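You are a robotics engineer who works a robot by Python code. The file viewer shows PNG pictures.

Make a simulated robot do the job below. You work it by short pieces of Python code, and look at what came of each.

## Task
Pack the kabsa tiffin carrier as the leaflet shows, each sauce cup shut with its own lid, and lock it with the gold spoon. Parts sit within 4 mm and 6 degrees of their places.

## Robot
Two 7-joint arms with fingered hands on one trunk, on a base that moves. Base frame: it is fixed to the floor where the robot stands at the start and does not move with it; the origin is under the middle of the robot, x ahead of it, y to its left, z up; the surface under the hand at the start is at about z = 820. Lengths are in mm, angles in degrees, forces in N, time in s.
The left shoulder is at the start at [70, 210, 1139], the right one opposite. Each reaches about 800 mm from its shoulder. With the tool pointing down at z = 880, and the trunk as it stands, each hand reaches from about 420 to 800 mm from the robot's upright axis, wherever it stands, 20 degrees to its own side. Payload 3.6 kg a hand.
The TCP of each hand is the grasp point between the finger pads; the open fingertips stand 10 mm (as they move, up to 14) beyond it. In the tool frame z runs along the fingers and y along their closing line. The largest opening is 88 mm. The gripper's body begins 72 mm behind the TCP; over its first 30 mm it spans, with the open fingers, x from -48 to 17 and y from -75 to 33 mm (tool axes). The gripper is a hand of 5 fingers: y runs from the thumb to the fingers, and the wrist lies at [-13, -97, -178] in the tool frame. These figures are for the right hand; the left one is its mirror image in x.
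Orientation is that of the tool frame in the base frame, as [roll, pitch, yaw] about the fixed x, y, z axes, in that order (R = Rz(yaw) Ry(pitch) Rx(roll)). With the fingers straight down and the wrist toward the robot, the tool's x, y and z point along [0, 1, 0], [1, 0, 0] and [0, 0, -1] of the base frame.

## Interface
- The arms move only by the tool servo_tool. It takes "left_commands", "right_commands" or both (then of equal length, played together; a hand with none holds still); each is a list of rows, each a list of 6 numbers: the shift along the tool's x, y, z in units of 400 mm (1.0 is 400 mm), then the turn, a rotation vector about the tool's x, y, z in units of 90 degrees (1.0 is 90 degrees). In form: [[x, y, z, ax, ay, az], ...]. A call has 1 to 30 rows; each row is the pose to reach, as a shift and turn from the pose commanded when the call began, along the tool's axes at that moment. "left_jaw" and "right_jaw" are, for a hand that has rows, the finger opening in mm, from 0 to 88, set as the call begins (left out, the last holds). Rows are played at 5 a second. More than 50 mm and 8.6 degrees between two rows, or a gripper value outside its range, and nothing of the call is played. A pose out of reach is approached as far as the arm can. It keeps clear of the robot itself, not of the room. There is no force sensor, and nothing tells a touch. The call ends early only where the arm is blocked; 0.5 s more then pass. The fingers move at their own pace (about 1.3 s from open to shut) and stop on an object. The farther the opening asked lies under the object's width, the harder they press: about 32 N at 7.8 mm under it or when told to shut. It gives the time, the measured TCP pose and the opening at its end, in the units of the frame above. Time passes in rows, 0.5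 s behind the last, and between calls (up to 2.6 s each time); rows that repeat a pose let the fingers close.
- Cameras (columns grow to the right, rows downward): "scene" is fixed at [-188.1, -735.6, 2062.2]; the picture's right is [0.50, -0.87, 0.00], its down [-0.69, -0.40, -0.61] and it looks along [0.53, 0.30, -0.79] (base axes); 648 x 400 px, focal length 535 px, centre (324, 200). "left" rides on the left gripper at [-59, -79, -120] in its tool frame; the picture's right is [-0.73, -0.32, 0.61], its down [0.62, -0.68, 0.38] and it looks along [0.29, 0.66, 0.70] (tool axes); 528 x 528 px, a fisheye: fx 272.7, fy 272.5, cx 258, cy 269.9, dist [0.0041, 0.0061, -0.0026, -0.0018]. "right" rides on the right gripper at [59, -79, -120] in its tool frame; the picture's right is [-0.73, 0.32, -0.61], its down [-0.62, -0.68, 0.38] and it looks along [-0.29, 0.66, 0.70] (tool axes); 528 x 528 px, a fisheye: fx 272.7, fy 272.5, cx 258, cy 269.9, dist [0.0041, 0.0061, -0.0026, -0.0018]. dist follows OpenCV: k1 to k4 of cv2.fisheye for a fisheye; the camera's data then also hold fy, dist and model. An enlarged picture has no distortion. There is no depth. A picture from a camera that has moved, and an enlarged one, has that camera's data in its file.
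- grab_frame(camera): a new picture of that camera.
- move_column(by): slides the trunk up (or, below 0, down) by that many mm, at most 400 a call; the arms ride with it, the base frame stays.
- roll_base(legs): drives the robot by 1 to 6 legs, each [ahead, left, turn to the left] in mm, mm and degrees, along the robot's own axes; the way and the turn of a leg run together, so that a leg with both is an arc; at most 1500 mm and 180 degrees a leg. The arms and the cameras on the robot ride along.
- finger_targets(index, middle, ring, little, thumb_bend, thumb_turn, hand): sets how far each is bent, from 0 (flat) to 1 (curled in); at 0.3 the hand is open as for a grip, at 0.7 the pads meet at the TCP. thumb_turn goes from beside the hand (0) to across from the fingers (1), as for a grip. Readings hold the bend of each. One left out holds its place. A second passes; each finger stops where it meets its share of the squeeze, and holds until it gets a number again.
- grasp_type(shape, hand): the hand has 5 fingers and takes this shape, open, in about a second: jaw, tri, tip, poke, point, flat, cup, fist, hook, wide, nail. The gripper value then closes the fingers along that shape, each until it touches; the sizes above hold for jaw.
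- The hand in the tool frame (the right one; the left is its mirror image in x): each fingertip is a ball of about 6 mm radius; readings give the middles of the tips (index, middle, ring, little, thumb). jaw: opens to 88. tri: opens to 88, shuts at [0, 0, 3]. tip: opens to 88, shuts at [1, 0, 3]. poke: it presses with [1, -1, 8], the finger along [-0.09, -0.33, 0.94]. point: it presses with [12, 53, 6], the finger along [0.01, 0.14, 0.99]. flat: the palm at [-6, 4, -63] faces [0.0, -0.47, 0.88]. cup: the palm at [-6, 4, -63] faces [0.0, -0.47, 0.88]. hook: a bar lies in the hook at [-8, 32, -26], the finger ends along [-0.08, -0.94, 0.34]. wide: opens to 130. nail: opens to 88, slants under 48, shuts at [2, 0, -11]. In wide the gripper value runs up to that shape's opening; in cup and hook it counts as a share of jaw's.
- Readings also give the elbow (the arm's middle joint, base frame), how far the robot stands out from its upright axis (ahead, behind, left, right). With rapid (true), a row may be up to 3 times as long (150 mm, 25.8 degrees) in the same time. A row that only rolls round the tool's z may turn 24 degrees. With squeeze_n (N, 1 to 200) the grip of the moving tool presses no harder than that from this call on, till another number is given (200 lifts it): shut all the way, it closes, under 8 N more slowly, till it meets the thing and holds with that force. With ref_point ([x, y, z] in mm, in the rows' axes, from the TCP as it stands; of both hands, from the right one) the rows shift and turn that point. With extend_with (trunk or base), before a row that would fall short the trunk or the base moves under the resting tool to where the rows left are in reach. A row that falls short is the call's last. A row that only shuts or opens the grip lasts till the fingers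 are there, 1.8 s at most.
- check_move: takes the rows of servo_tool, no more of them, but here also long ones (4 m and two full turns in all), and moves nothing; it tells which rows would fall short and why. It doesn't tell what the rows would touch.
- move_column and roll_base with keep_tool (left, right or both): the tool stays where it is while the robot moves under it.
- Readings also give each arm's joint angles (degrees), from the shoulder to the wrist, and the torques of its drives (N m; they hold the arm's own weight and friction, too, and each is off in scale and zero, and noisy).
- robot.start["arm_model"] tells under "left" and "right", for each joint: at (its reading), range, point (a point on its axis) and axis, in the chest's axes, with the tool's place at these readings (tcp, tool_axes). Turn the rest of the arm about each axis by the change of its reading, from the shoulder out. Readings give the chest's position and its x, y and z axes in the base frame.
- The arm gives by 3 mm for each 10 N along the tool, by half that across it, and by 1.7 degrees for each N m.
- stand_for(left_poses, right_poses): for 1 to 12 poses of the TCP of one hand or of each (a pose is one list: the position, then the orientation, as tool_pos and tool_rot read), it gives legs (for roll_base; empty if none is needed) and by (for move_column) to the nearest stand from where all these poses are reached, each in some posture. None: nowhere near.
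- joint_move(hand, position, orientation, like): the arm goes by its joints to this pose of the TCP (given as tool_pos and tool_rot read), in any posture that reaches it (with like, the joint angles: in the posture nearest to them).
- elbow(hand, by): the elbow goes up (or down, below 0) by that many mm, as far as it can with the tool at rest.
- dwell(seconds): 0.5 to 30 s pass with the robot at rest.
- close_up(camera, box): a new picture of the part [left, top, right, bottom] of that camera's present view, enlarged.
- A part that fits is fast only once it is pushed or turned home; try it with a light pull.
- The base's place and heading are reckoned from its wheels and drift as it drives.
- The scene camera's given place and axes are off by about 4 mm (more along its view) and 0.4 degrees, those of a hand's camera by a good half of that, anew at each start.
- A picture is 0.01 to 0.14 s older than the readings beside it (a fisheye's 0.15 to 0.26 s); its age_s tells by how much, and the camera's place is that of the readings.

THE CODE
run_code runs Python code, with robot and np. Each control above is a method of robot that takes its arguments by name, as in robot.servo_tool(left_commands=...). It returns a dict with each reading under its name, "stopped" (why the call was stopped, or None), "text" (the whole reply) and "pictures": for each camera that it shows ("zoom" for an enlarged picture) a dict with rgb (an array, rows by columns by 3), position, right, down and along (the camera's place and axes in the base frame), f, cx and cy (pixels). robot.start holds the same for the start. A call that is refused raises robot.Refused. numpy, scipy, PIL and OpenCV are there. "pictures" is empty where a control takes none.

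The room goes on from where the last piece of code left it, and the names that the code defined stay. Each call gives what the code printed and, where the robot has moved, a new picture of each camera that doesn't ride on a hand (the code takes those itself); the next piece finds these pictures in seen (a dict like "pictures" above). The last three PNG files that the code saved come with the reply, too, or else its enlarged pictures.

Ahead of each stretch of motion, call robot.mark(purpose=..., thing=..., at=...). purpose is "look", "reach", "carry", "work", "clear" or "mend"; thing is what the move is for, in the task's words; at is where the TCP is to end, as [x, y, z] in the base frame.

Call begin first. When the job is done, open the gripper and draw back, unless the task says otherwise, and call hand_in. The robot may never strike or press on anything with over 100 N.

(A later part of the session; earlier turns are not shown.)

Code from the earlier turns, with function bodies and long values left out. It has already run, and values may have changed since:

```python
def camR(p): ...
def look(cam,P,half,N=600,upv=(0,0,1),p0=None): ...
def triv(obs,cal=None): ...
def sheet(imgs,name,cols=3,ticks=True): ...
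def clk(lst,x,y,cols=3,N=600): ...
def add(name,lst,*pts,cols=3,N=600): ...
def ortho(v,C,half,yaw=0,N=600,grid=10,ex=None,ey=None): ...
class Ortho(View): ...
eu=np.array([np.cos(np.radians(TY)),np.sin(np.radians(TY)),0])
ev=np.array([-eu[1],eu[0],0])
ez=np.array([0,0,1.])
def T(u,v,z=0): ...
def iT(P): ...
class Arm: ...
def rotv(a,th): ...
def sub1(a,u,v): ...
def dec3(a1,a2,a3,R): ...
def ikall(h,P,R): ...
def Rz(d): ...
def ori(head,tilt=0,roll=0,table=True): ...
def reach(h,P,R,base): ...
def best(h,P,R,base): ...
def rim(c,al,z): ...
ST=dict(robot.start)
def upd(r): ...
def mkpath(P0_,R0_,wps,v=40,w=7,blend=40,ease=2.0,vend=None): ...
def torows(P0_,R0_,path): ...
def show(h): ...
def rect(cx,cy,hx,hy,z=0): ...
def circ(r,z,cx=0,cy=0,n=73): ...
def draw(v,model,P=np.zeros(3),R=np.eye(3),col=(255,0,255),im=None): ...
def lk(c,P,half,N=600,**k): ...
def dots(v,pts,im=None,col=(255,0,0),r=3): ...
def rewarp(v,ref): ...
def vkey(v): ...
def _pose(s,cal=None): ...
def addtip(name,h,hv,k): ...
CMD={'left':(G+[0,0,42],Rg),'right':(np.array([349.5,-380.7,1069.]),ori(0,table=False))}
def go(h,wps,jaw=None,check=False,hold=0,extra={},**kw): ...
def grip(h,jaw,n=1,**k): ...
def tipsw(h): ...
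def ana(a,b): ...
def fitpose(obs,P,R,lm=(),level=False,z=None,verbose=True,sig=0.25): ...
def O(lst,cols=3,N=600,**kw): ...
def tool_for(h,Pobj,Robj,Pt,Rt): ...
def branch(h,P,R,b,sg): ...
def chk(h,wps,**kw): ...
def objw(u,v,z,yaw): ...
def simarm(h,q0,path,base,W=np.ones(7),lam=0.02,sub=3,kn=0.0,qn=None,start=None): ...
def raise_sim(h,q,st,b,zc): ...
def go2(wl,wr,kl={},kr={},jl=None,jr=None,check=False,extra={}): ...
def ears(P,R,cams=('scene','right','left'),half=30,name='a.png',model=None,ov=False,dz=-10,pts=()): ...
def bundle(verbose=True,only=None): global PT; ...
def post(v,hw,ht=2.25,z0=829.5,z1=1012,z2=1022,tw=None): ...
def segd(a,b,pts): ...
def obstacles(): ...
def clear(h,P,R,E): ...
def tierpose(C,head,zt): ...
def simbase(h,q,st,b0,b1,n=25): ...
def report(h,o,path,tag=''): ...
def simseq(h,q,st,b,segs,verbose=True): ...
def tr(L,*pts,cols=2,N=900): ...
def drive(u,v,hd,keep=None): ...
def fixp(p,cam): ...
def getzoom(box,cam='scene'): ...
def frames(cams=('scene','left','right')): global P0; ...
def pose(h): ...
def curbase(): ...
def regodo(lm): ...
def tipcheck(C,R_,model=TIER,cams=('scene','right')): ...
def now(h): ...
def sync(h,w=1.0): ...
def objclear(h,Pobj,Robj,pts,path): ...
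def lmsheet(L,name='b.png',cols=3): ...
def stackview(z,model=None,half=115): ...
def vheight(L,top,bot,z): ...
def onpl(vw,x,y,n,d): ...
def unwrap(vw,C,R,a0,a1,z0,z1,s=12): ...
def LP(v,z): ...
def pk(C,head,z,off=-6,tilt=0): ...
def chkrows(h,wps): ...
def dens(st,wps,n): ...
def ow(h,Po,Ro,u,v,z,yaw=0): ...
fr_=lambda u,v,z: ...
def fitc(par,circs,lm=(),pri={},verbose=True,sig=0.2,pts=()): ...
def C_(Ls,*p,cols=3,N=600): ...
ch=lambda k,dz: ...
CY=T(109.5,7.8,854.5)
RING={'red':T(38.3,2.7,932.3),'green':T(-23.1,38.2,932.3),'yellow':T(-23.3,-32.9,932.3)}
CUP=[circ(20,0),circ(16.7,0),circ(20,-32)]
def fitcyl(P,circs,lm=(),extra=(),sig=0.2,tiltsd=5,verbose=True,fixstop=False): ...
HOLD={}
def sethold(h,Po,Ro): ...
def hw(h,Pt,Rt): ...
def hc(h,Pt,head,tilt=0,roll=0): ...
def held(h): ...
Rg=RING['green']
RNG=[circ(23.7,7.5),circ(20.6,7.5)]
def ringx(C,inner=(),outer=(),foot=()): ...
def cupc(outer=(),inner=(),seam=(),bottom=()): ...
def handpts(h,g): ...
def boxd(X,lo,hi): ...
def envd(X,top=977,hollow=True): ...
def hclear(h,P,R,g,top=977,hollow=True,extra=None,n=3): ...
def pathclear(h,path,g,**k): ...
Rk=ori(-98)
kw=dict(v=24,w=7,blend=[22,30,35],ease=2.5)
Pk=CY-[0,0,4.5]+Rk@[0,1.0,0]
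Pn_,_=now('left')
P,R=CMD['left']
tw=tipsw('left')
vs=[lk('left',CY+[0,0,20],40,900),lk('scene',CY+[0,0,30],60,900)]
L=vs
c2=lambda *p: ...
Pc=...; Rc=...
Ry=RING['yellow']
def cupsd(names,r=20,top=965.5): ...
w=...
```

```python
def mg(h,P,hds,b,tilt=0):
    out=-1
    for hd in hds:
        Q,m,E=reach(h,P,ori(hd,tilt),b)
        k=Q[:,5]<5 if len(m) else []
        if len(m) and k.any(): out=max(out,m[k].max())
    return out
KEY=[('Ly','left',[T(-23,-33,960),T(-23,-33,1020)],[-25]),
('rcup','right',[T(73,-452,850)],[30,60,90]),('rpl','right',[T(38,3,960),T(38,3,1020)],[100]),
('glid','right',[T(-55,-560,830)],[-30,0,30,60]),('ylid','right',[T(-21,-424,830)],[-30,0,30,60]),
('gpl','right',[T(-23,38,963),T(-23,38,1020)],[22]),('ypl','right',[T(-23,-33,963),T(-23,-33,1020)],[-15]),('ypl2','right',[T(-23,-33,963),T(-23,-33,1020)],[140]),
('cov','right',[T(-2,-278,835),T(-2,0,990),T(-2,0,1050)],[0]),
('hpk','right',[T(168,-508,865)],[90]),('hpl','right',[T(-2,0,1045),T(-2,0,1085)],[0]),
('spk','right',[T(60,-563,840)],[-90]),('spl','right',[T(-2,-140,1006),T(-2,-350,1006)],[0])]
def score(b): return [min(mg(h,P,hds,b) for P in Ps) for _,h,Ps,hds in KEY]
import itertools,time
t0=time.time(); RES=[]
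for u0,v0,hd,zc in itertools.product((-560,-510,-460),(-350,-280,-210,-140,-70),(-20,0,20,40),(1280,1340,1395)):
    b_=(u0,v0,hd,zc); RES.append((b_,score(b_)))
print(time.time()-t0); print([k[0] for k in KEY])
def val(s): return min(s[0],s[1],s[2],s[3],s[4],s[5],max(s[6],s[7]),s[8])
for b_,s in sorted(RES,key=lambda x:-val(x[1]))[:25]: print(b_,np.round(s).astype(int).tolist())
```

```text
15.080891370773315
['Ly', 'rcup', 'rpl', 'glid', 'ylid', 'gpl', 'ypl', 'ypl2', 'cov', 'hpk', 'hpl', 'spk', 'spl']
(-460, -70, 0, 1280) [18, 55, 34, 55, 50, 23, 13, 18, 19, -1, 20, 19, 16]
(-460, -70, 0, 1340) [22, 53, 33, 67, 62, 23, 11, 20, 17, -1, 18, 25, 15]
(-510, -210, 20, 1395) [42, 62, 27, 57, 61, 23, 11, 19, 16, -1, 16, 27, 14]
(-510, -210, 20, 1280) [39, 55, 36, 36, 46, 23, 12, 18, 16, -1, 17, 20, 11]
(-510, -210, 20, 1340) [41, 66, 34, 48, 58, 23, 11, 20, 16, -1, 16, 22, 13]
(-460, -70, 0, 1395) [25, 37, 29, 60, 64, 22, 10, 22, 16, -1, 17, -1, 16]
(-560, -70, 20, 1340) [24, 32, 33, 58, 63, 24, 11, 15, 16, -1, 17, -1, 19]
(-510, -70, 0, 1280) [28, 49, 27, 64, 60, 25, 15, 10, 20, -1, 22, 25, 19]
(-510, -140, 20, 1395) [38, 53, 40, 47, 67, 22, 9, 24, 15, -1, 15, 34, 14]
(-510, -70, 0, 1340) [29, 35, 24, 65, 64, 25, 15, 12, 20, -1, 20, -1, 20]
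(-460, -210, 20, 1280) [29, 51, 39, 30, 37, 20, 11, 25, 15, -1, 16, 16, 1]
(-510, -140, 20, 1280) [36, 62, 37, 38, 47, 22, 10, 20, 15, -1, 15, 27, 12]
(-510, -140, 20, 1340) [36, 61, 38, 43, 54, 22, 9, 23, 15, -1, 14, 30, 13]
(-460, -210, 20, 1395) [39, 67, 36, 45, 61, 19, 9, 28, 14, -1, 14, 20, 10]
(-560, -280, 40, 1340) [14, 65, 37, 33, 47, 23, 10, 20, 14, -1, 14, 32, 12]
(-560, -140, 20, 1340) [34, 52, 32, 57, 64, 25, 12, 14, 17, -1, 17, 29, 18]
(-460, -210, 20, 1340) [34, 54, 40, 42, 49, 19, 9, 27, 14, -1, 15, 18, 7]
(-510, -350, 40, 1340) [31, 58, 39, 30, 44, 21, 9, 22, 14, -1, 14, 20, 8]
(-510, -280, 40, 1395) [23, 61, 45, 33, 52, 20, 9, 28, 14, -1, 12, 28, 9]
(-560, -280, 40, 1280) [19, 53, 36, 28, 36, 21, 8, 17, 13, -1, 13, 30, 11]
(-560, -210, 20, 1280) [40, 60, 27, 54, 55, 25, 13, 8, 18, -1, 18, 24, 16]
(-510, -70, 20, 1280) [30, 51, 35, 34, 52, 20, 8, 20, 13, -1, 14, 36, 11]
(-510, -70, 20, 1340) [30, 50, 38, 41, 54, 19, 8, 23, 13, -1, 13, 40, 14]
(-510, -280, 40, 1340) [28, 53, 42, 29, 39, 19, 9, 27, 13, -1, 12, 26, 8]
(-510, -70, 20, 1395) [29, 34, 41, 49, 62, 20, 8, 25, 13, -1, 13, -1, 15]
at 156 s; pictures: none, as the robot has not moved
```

```python
KEY[11]=('spk','right',[T(85,-563,838)],[-90]); KEY[12]=('spl','right',[T(-2,-118,1003),T(-2,-220,1003),T(-2,-325,1003)],[0])
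t0=time.time(); RES=[]
for u0,v0,hd,zc in itertools.product((-520,-490,-460,-430,-412),(-330,-290,-250,-200,-150),(0,10,20,30,40),(1180,1230,1280,1340,1395)):
    b_=(u0,v0,hd,zc); RES.append((b_,score(b_)))
print(time.time()-t0); print([k[0] for k in KEY])
def val2(s): return min(val(s),*s[9:])
for b_,s in sorted(RES,key=lambda x:-val2(x[1]))[:12]: print(b_,np.round(s).astype(int).tolist())
print()
for b_,s in sorted(RES,key=lambda x:-min(x[1][9:]))[:12]: print(b_,np.round(s).astype(int).tolist())
print()
for b_,s in sorted(RES,key=lambda x:-min(x[1][9:11]))[:8]: print(b_,np.round(s).astype(int).tolist())
```

```text
65.67708349227905
['Ly', 'rcup', 'rpl', 'glid', 'ylid', 'gpl', 'ypl', 'ypl2', 'cov', 'hpk', 'hpl', 'spk', 'spl']
(-520, -330, 30, 1230) [40, 49, 30, 28, 30, 19, 10, 11, 11, 15, 13, 16, 11]
(-490, -290, 20, 1230) [37, 49, 25, 29, 30, 13, 7, 13, 10, 14, 10, 11, 9]
(-520, -330, 30, 1180) [37, 43, 26, 26, 23, 18, 9, 7, 10, 16, 13, 16, 11]
(-490, -290, 20, 1180) [37, 43, 26, 28, 23, 13, 7, 9, 10, 15, 9, 9, 9]
(-520, -290, 30, 1230) [40, 51, 34, 28, 31, 21, 10, 15, 12, 9, 14, 20, 9]
(-490, -330, 30, 1280) [41, 49, 32, 27, 32, 17, 10, 19, 11, 21, 14, 15, 8]
(-520, -290, 30, 1180) [38, 45, 29, 31, 25, 21, 10, 11, 10, 11, 13, 20, 8]
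(-490, -250, 20, 1230) [36, 51, 34, 29, 32, 18, 11, 16, 11, 7, 15, 15, 7]
(-460, -290, 20, 1280) [32, 49, 26, 27, 32, 12, 5, 20, 9, 20, 9, 11, 7]
(-490, -330, 30, 1230) [39, 42, 34, 28, 24, 17, 10, 17, 8, 21, 13, 14, 7]
(-520, -330, 40, 1280) [31, 44, 38, 25, 35, 21, 8, 20, 12, 15, 12, 24, 6]
(-490, -250, 20, 1180) [35, 46, 31, 33, 25, 19, 12, 13, 10, 9, 15, 15, 6]

(-520, -330, 30, 1180) [37, 43, 26, 26, 23, 18, 9, 7, 10, 16, 13, 16, 11]
(-520, -330, 30, 1230) [40, 49, 30, 28, 30, 19, 10, 11, 11, 15, 13, 16, 11]
(-490, -290, 20, 1230) [37, 49, 25, 29, 30, 13, 7, 13, 10, 14, 10, 11, 9]
(-490, -290, 20, 1180) [37, 43, 26, 28, 23, 13, 7, 9, 10, 15, 9, 9, 9]
(-520, -290, 30, 1230) [40, 51, 34, 28, 31, 21, 10, 15, 12, 9, 14, 20, 9]
(-490, -330, 30, 1280) [41, 49, 32, 27, 32, 17, 10, 19, 11, 21, 14, 15, 8]
(-520, -290, 30, 1180) [38, 45, 29, 31, 25, 21, 10, 11, 10, 11, 13, 20, 8]
(-490, -250, 20, 1230) [36, 51, 34, 29, 32, 18, 11, 16, 11, 7, 15, 15, 7]
(-460, -290, 20, 1280) [32, 49, 26, 27, 32, 12, 5, 20, 9, 20, 9, 11, 7]
(-460, -250, 10, 1230) [19, 51, 20, 32, 31, 9, 4, 14, 6, 10, 7, 7, 9]
(-490, -330, 30, 1230) [39, 42, 34, 28, 24, 17, 10, 17, 8, 21, 13, 14, 7]
(-520, -330, 40, 1280) [31, 44, 38, 25, 35, 21, 8, 20, 12, 15, 12, 24, 6]

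(-412, -200, 20, 1180) [16, 33, 38, 27, 15, 18, 12, 23, 1, 17, 17, 15, -1]
(-412, -250, 30, 1180) [26, 36, 37, 17, 9, 20, 13, 27, -1, 22, 16, 17, -1]
(-412, -200, 20, 1230) [16, 39, 39, 19, 22, 17, 11, 27, 8, 18, 16, 15, -1]
(-412, -200, 30, 1180) [25, 31, 37, 15, 14, 18, 12, 26, -1, 17, 15, 23, -1]
(-430, -200, 20, 1230) [21, 42, 39, 25, 25, 19, 12, 26, 7, 15, 17, 16, -1]
(-430, -200, 20, 1180) [20, 37, 37, 29, 18, 20, 13, 22, 4, 15, 18, 16, -1]
(-430, -250, 30, 1230) [30, 34, 40, 22, 19, 17, 11, 28, 7, 22, 15, 18, -1]
(-412, -200, 30, 1230) [25, 29, 39, 20, 21, 16, 10, 31, 6, 18, 15, 23, -1]
at 156 s; pictures: none, as the robot has not moved
```

```python
HD=-35
w=[hc('left',T(111,8,1000),-98),hc('left',T(72,-8,1024),-82),hc('left',Ry+[0,0,88],-48),hc('left',Ry+[0,0,45],HD)]
kw=dict(v=24,w=6,blend=[30,25,20],ease=3)
path=mkpath(*CMD['left'],w,**dict(kw,v=6,w=1.5)); p,r_=HOLD['left']
for P_,R_ in path[::4]:
    c=iT(P_+R_@p); print(np.round(c),round(np.hypot(c[0]+2.7,c[1]-2.7)),end='; ')
print(pathclear('left',path,34,extra=cupsd(['green'])))
print(hclear('left',*hc('left',Ry+[0,0,33],HD),44),hclear('left',*hc('left',Ry+[0,0,33],HD),34))
w2=w+[hc('left',Ry+[0,0,33],HD)]
print(chk('left',w2,**dict(kw,blend=20))); simseq('left',np.array(ST['left_joint angles']),CMD['left'],curbase(),[('c',w),('d',w2[-1:])]);
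```

```text
[111.   6. 886.] 114; [111.   7. 906.] 114; [111.   7. 929.] 114; [111.   7. 953.] 114; [111.   8. 976.] 114; [106.   6. 995.] 109; [  96.    2. 1009.] 99; [  82.   -4. 1017.] 85; [  67.   -9. 1022.] 70; [  50.  -14. 1023.] 56; [  34.  -18. 1023.] 42; [  17.  -22. 1022.] 32; [   0.  -27. 1021.] 30; [ -15.  -31. 1018.] 35; [ -22.  -33. 1008.] 41; [-23. -33. 990.] 41; [-23. -33. 977.] 41; [('tier', (5.7, 'idx', 64)), ('ears', (10.0, 'idx', 64)), ('wpost', (10.7, 'idx', 59)), ('leaf', (16.4, 'lit', 0))]
[(-0.2, 'tier', 'idx'), (3.6, 'ears', 'idx'), (12.5, 'wpost', 'idx')] [(1.5, 'tier', 'idx'), (5.3, 'ears', 'idx'), (13.0, 'wpost', 'idx')]
every row is in reach
   c e0 m5(j6) dq16 c(33, ('palm', 'post'))
   d e0 m5(j6) dq1 c(29, ('palm', 'post')) [ 16.  44. -63. 122.  -1. -74.  69.]
at 156 s; pictures: scene
```

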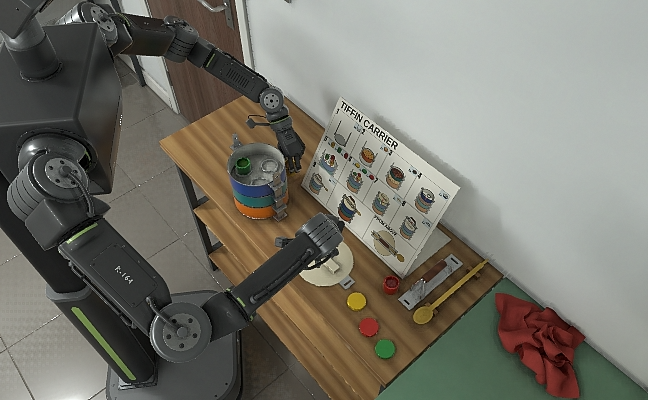

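```python
HD=-33
w=[hc('left',T(111,8,1020),-98),hc('left',T(62,-11,1026),-78),hc('left',Ry+[0,0,88],-46),hc('left',Ry+[0,0,44],HD)]
kw=dict(v=24,w=6,blend=[30,25,20],ease=3)
path=mkpath(*CMD['left'],w,**dict(kw,v=6,w=1.5))
cs=np.array([iT(P_+R_@p) for P_,R_ in path]); rr=np.hypot(cs[:,0]+2.7,cs[:,1]-2.7); k=(rr<104)&(rr>50); print('foot over rim',(cs[k,2]-32-977).min())
t=chk('left',w,**kw); print(t); assert 'every row' in t and (cs[k,2]-32-977).min()>4
robot.mark(purpose='carry',thing='yellow sauce cup',at=hc('left',Ry+[0,0,33],HD)[0].tolist())
r=go('left',w,**kw,hold=1)
print(ST['left_fingertips'])
frames(); now('left')
L=[lk(c,Ry+[0,0,24],40,900) for c in ('left','scene','right')]+[lk('scene',Ry+[0,0,60],90,900)]
sheet(L,'a.png',2)
```

```text
foot over rim 9.284392080838984
every row is in reach
left T [-25.1 -35.6 971.9] rot [-179.9, -0.9, 38.6] gap 29.9 q [17.5, 44.6, -63.4, 124.5, -0.5, -77.6, 71.4] t 160.8 stopped None
  meas-cmd [-0.6 -1.2  0.4] [0.11, 0.17, -0.0]
[[-7.5, 19.8, 2.6], [7.5, 20.8, 2.6], [21.6, -3.2, -54.8], [31.8, -5.1, -59.1], [-1.5, -24.2, 2.6]]
now [-25.8 -34.5 973.1] now-cmd [-1.3 -0.1  1.6] [0.14, 0.3, -0.04]
at 161 s; pictures: scene, a.png
```

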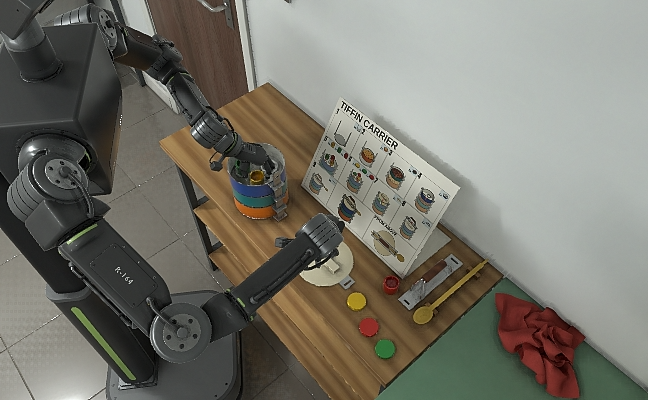

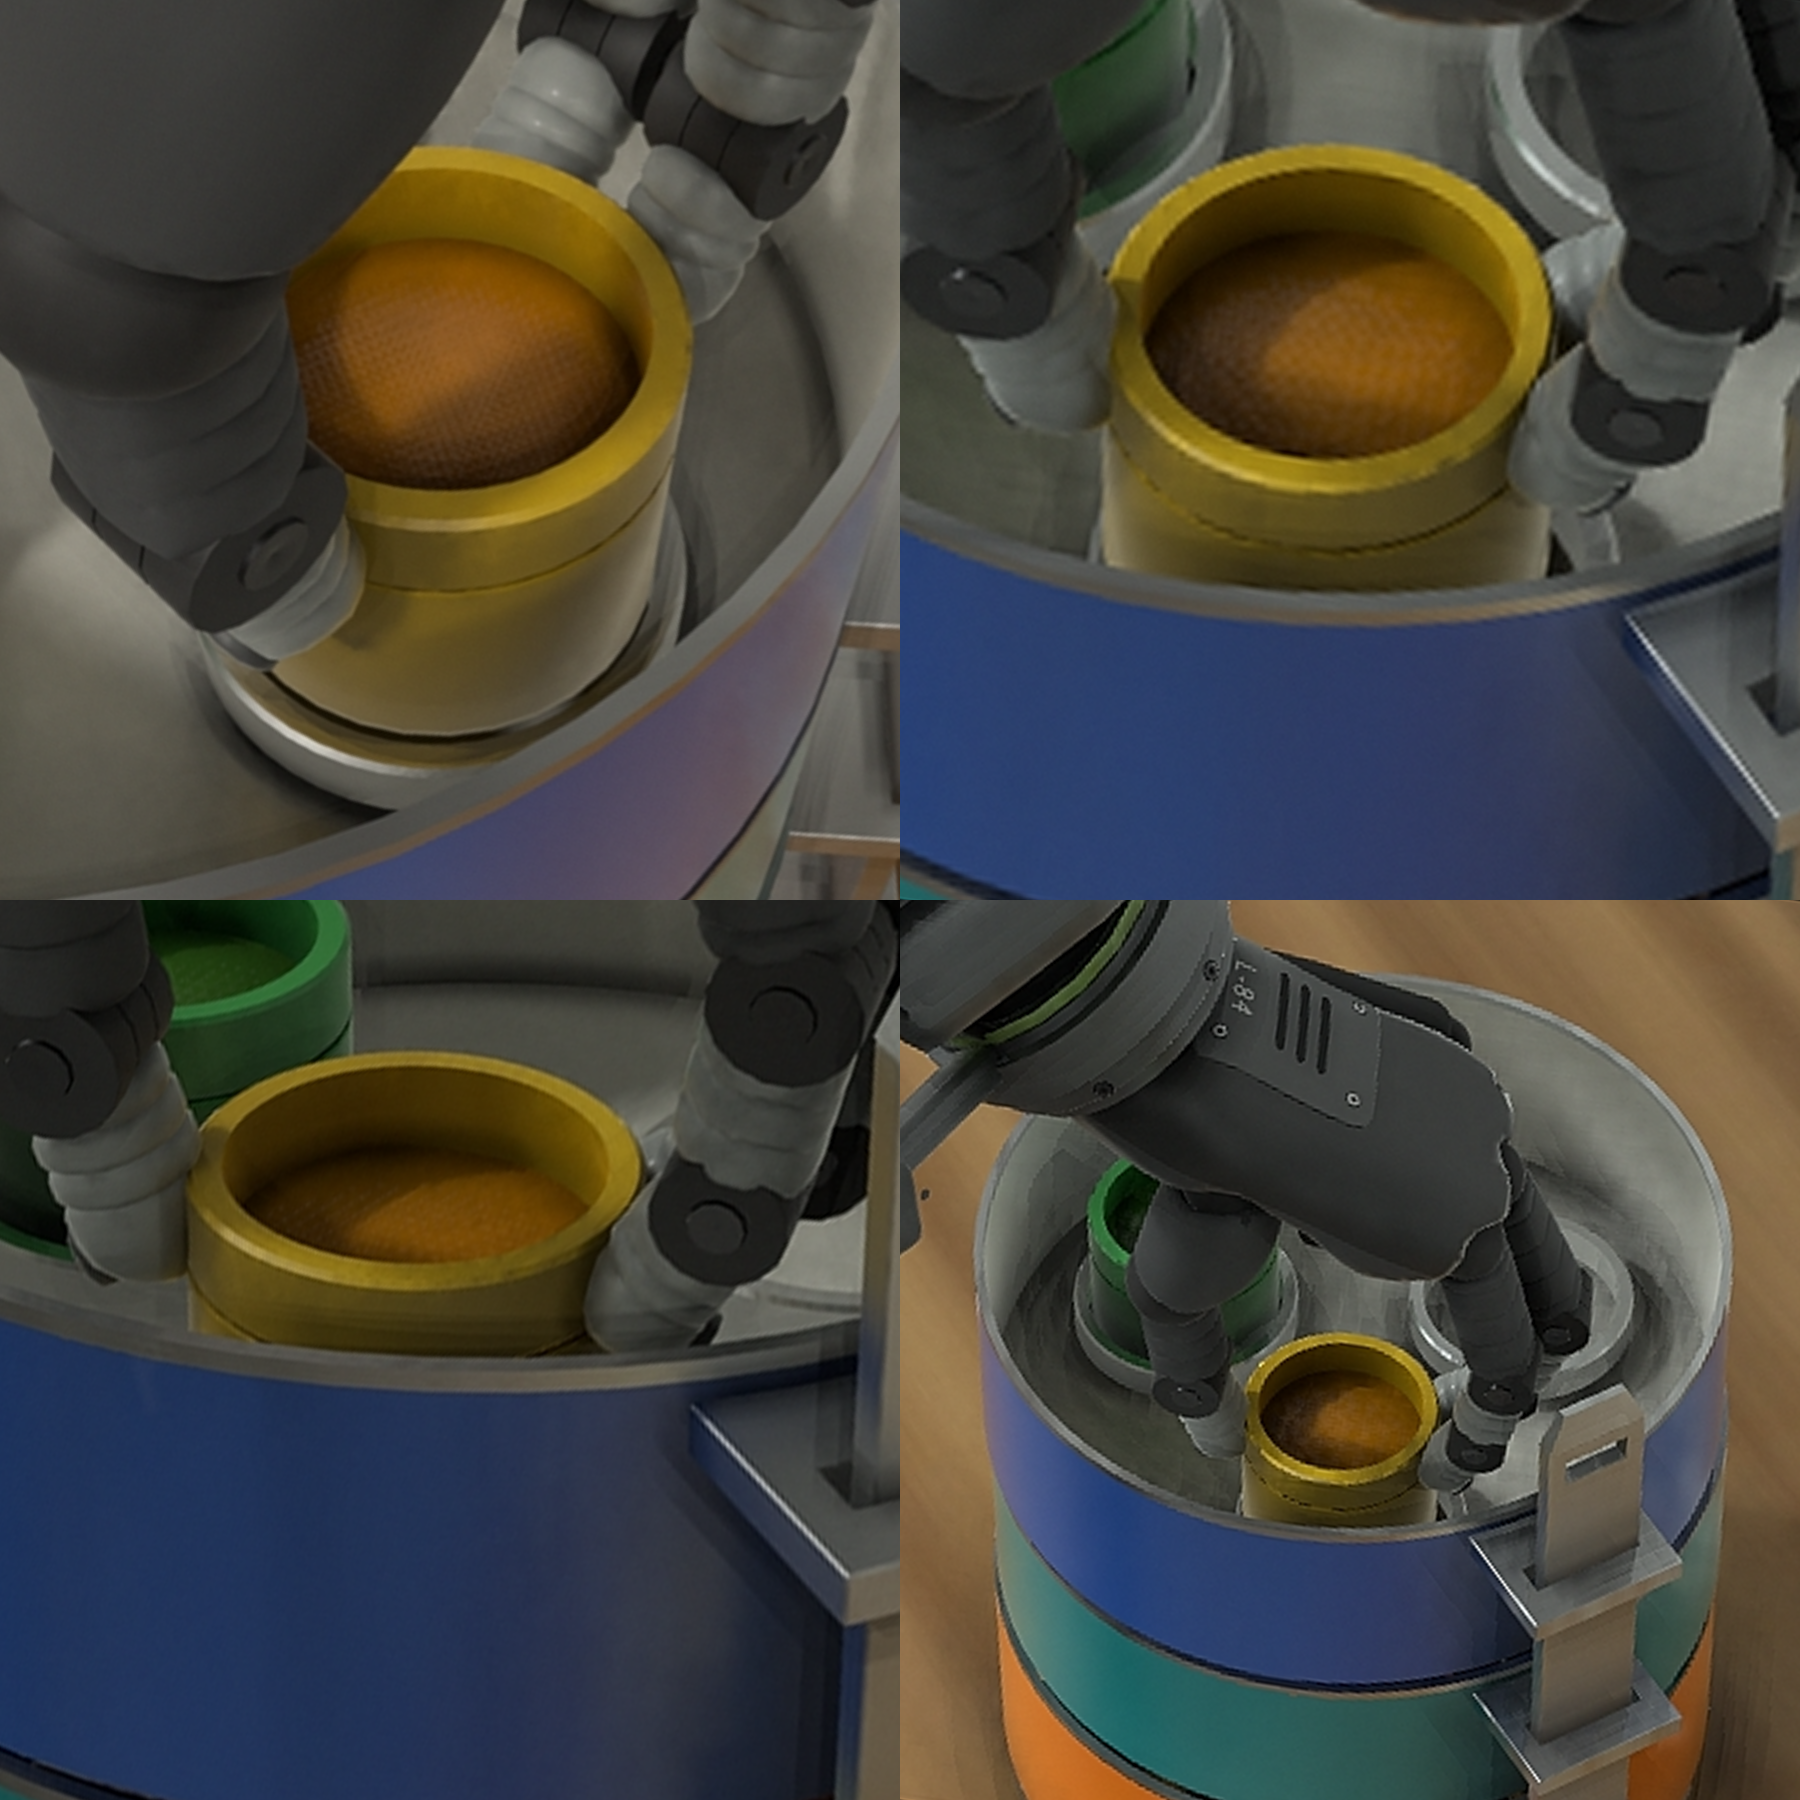

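```python
c2=lambda *p:C_(L,*p,cols=2,N=900)
lm=[(fr_(-10.7,-93.6,1013.2),clk(L,*p_,2,900)) for p_ in []]
Pc,Rc=fitcyl(held('left')[0],cupc(c2((440,147),(570,177),(665,250),(692,335),(1332,144),(1450,175),(1552,320),(1200,185),(415,1051),(642,1170),(188,1185)),
 c2((440,168),(570,203),(651,330),(590,447),(440,490),(350,477),(1332,167),(1142,315),(1518,315),(1332,458),(415,1066),(222,1165),(608,1165),(415,1263)),
 c2((370,583),(450,590),(570,562),(655,492),(1325,551),(1200,522),(1460,522),(1130,460)),c2((290,678),(360,720),(450,735),(560,705),(625,645))),
 extra=ringx(Ry,c2((275,683),(340,728),(450,745),(600,688)),c2((203,635),(687,575),(1620,550),(1092,545)),c2((330,789),(395,808))))
print('foot',iT(Pc-31.6*Rc[:,2]),'ring',iT(Ry))
sheet([draw(v,RNG,Ry,col=(0,255,255),im=draw(v,CUP,Pc,Rc)) for v in L],'a.png',2)
```

```text
top [-25.6 -33.3 976.7] tilt about u,v [ 0.1 -0.1] sd [0.16, 0.12, 0.24, 0.3, 0.28] 
 res [-0.0, -0.2, 0.1, -0.0, 0.1, -0.3, -0.5, -0.7, 0.2, -0.3, -0.2, 0.2, 0.0, -0.0, 0.1, -0.1, 0.1, 0.3, -0.2, -0.2, -0.1, -0.0, -0.1, 0.0, 0.3, -0.1, -0.2, -0.1, 0.1, -0.2, 0.0, 0.0, -0.1, -0.2, 0.0, 0.2, 0.1, -0.2, 0.1, 0.3, 0.0, 0.2, 0.1, -0.1, 0.7, -0.3, -0.2, -0.2] [('left', [0.38, -0.7, 0.11, 0.06, -0.0, -0.02]), ('right', [0.81, 0.27, -0.11, -0.05, 0.05, 0.01])]
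foot [-25.6 -33.3 945.1] ring [-23.3 -32.9 932.3]
at 161 s; pictures: a.png
```

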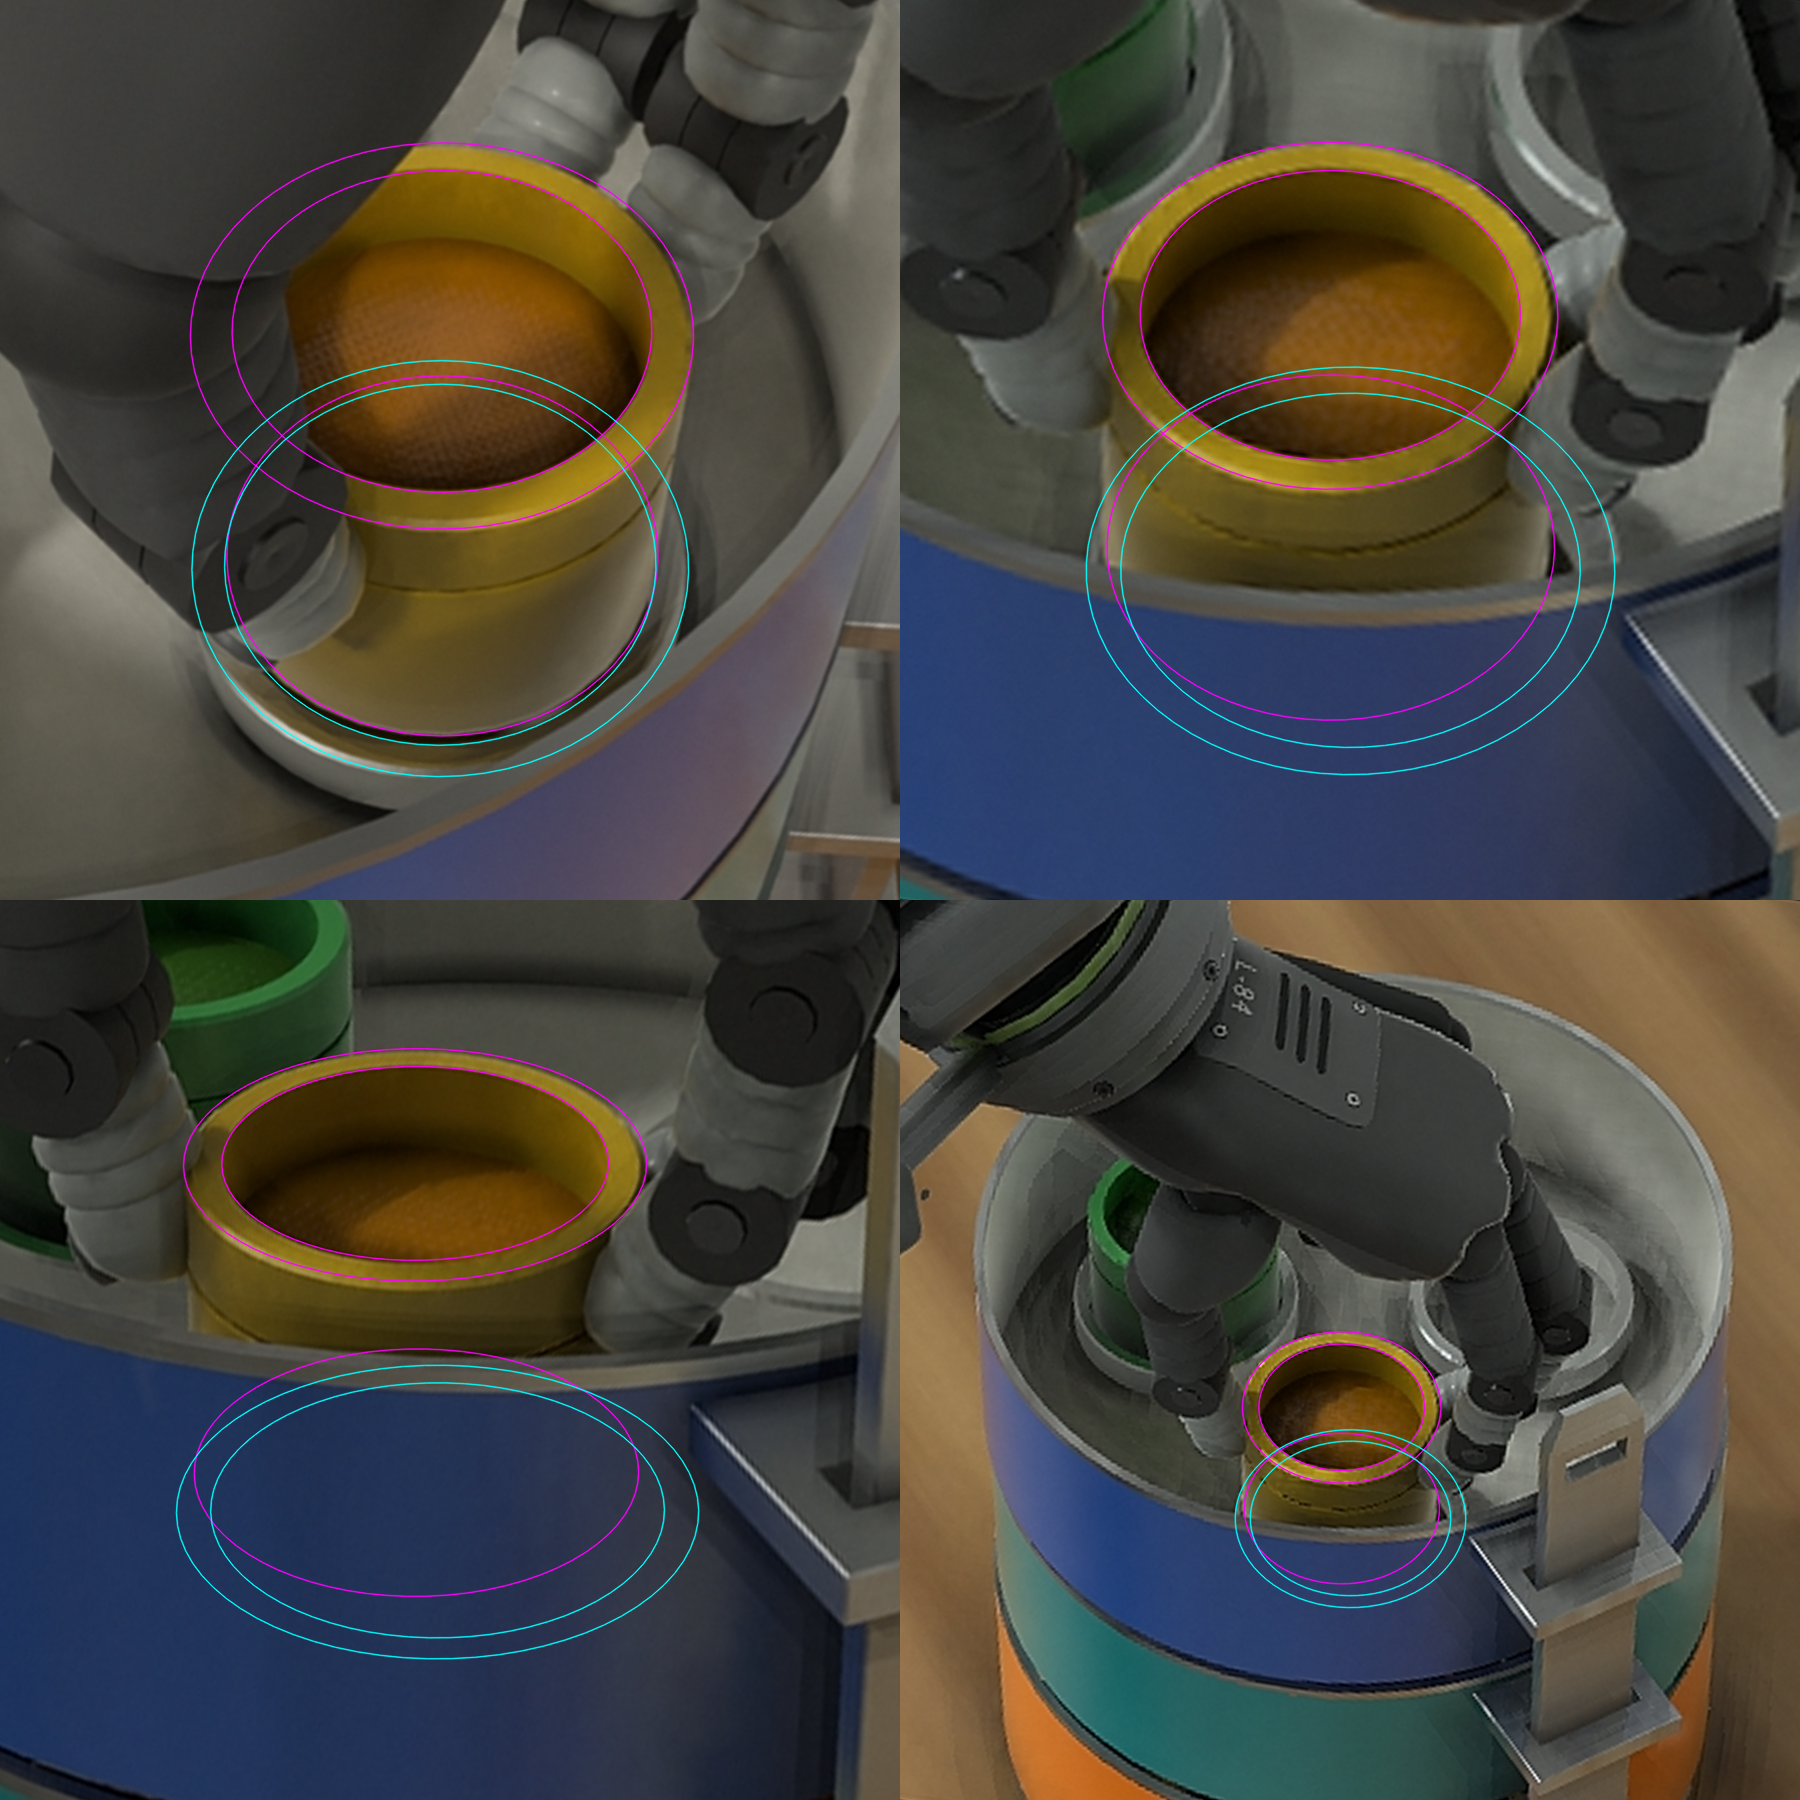

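```python
P,R=CMD['left']; d=2.2*eu+0.3*ev
r=go('left',[(P+d-1.5*ez,R),(P+d-8.5*ez,R)],v=2.5,ease=1,blend=0.5)
print(ST['left_fingertips'])
frames(); now('left')
L=[lk(c,Ry+[0,0,20],40,900) for c in ('left','scene')]
sheet([draw(v,CUP,Ry+[0,0,36]) for v in L],'a.png',2)
```

```text
left T [-21.9 -34.6 963.4] rot [-179.9, -0.9, 38.6] gap 30.0 q [17.1, 44.5, -63.4, 122.9, -0.9, -75.9, 71.5] t 162.2 stopped None
  meas-cmd [ 0.3 -0.4  0.4] [0.11, 0.17, -0.0]
[[-7.5, 19.8, 2.6], [7.5, 20.8, 2.6], [21.6, -3.2, -54.8], [31.8, -5.1, -59.1], [0.0, -25.1, 3.6]]
now [-23.  -34.4 965. ] now-cmd [-0.7 -0.3  2.1] [0.15, 0.21, -0.01]
at 162 s; pictures: scene, a.png
```

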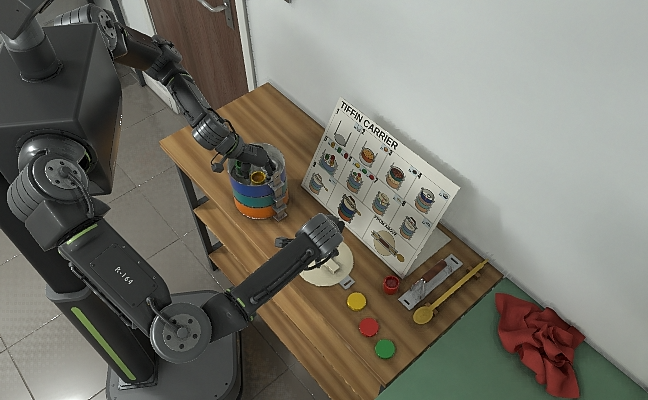

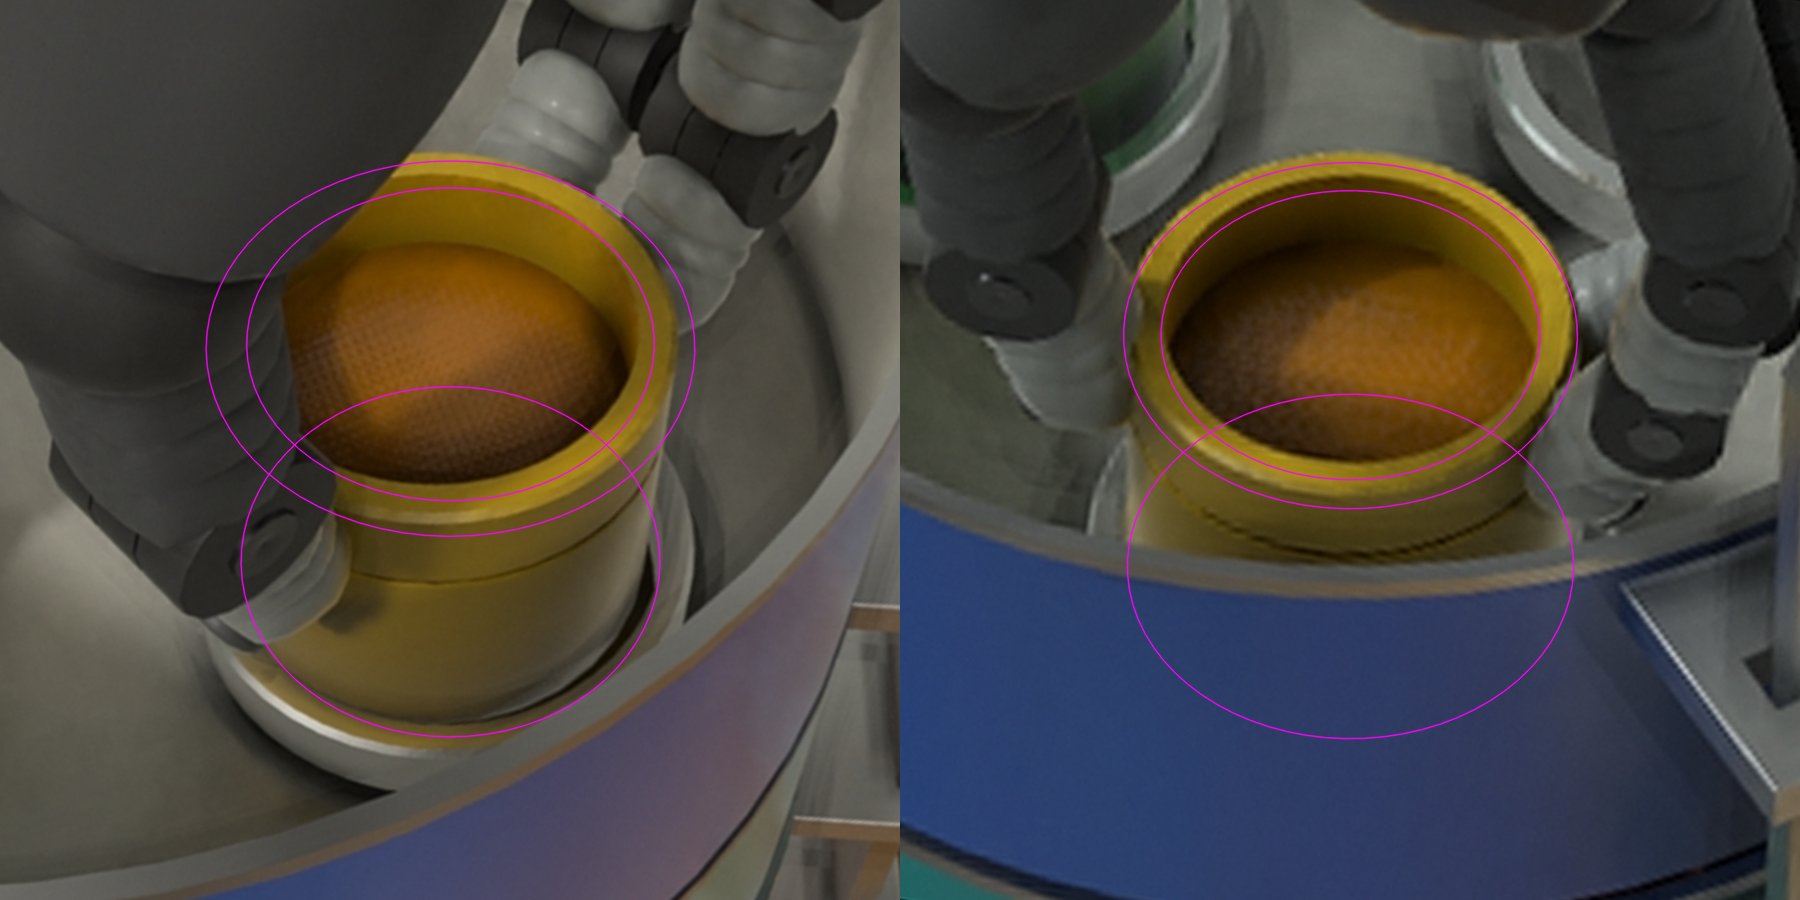

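```python
c2=lambda *p:C_(L,*p,cols=2,N=900)
Pc,Rc=fitcyl(Ry+[0,0,36],cupc(c2((430,152),(560,183),(650,250),(677,335),(1350,152),(1470,185),(1572,325),(1220,190)),
 c2((430,175),(560,213),(636,330),(580,441),(430,484),(340,470),(1350,175),(1164,320),(1538,320),(1350,462)),
 c2((355,575),(430,583),(560,553),(640,485),(1345,554),(1220,522),(1480,526))),
 extra=ringx(Ry,c2((655,585),(620,658),(330,700)),c2((208,620),(693,550),(1089,520)),c2((330,773),(390,791))),tiltsd=1.5)
print('foot',iT(Pc-31.6*Rc[:,2]),'ring',iT(Ry))
v3=lk('left',Ry+[0,0,8],26,900)
sheet([draw(v,RNG,Ry,col=(0,255,255),im=draw(v,CUP,Pc,Rc)) for v in L]+[v3,lk('right',Ry+[0,0,35],40,900)],'a.png',2)
```

```text
top [-22.7 -32.  969.1] tilt about u,v [-0.8  0.9] sd [0.16, 0.12, 0.23, 0.45, 0.43] 
 res [0.3, -0.2, 0.1, 0.0, 0.1, -0.4, -0.5, -0.5, 0.2, -0.3, -0.0, 0.3, -0.1, 0.0, 0.2, -0.3, -0.2, 0.1, -0.0, -0.2, -0.2, -0.1, -0.1, -0.2, 0.1, -0.1, 0.5, 0.1, -0.2, -0.3, -0.2, 0.1, 0.0] [('left', [0.29, -0.35, 0.53, 0.05, -0.01, -0.02])]
foot [-23.2 -32.4 937.5] ring [-23.3 -32.9 932.3]
at 162 s; pictures: a.png
```

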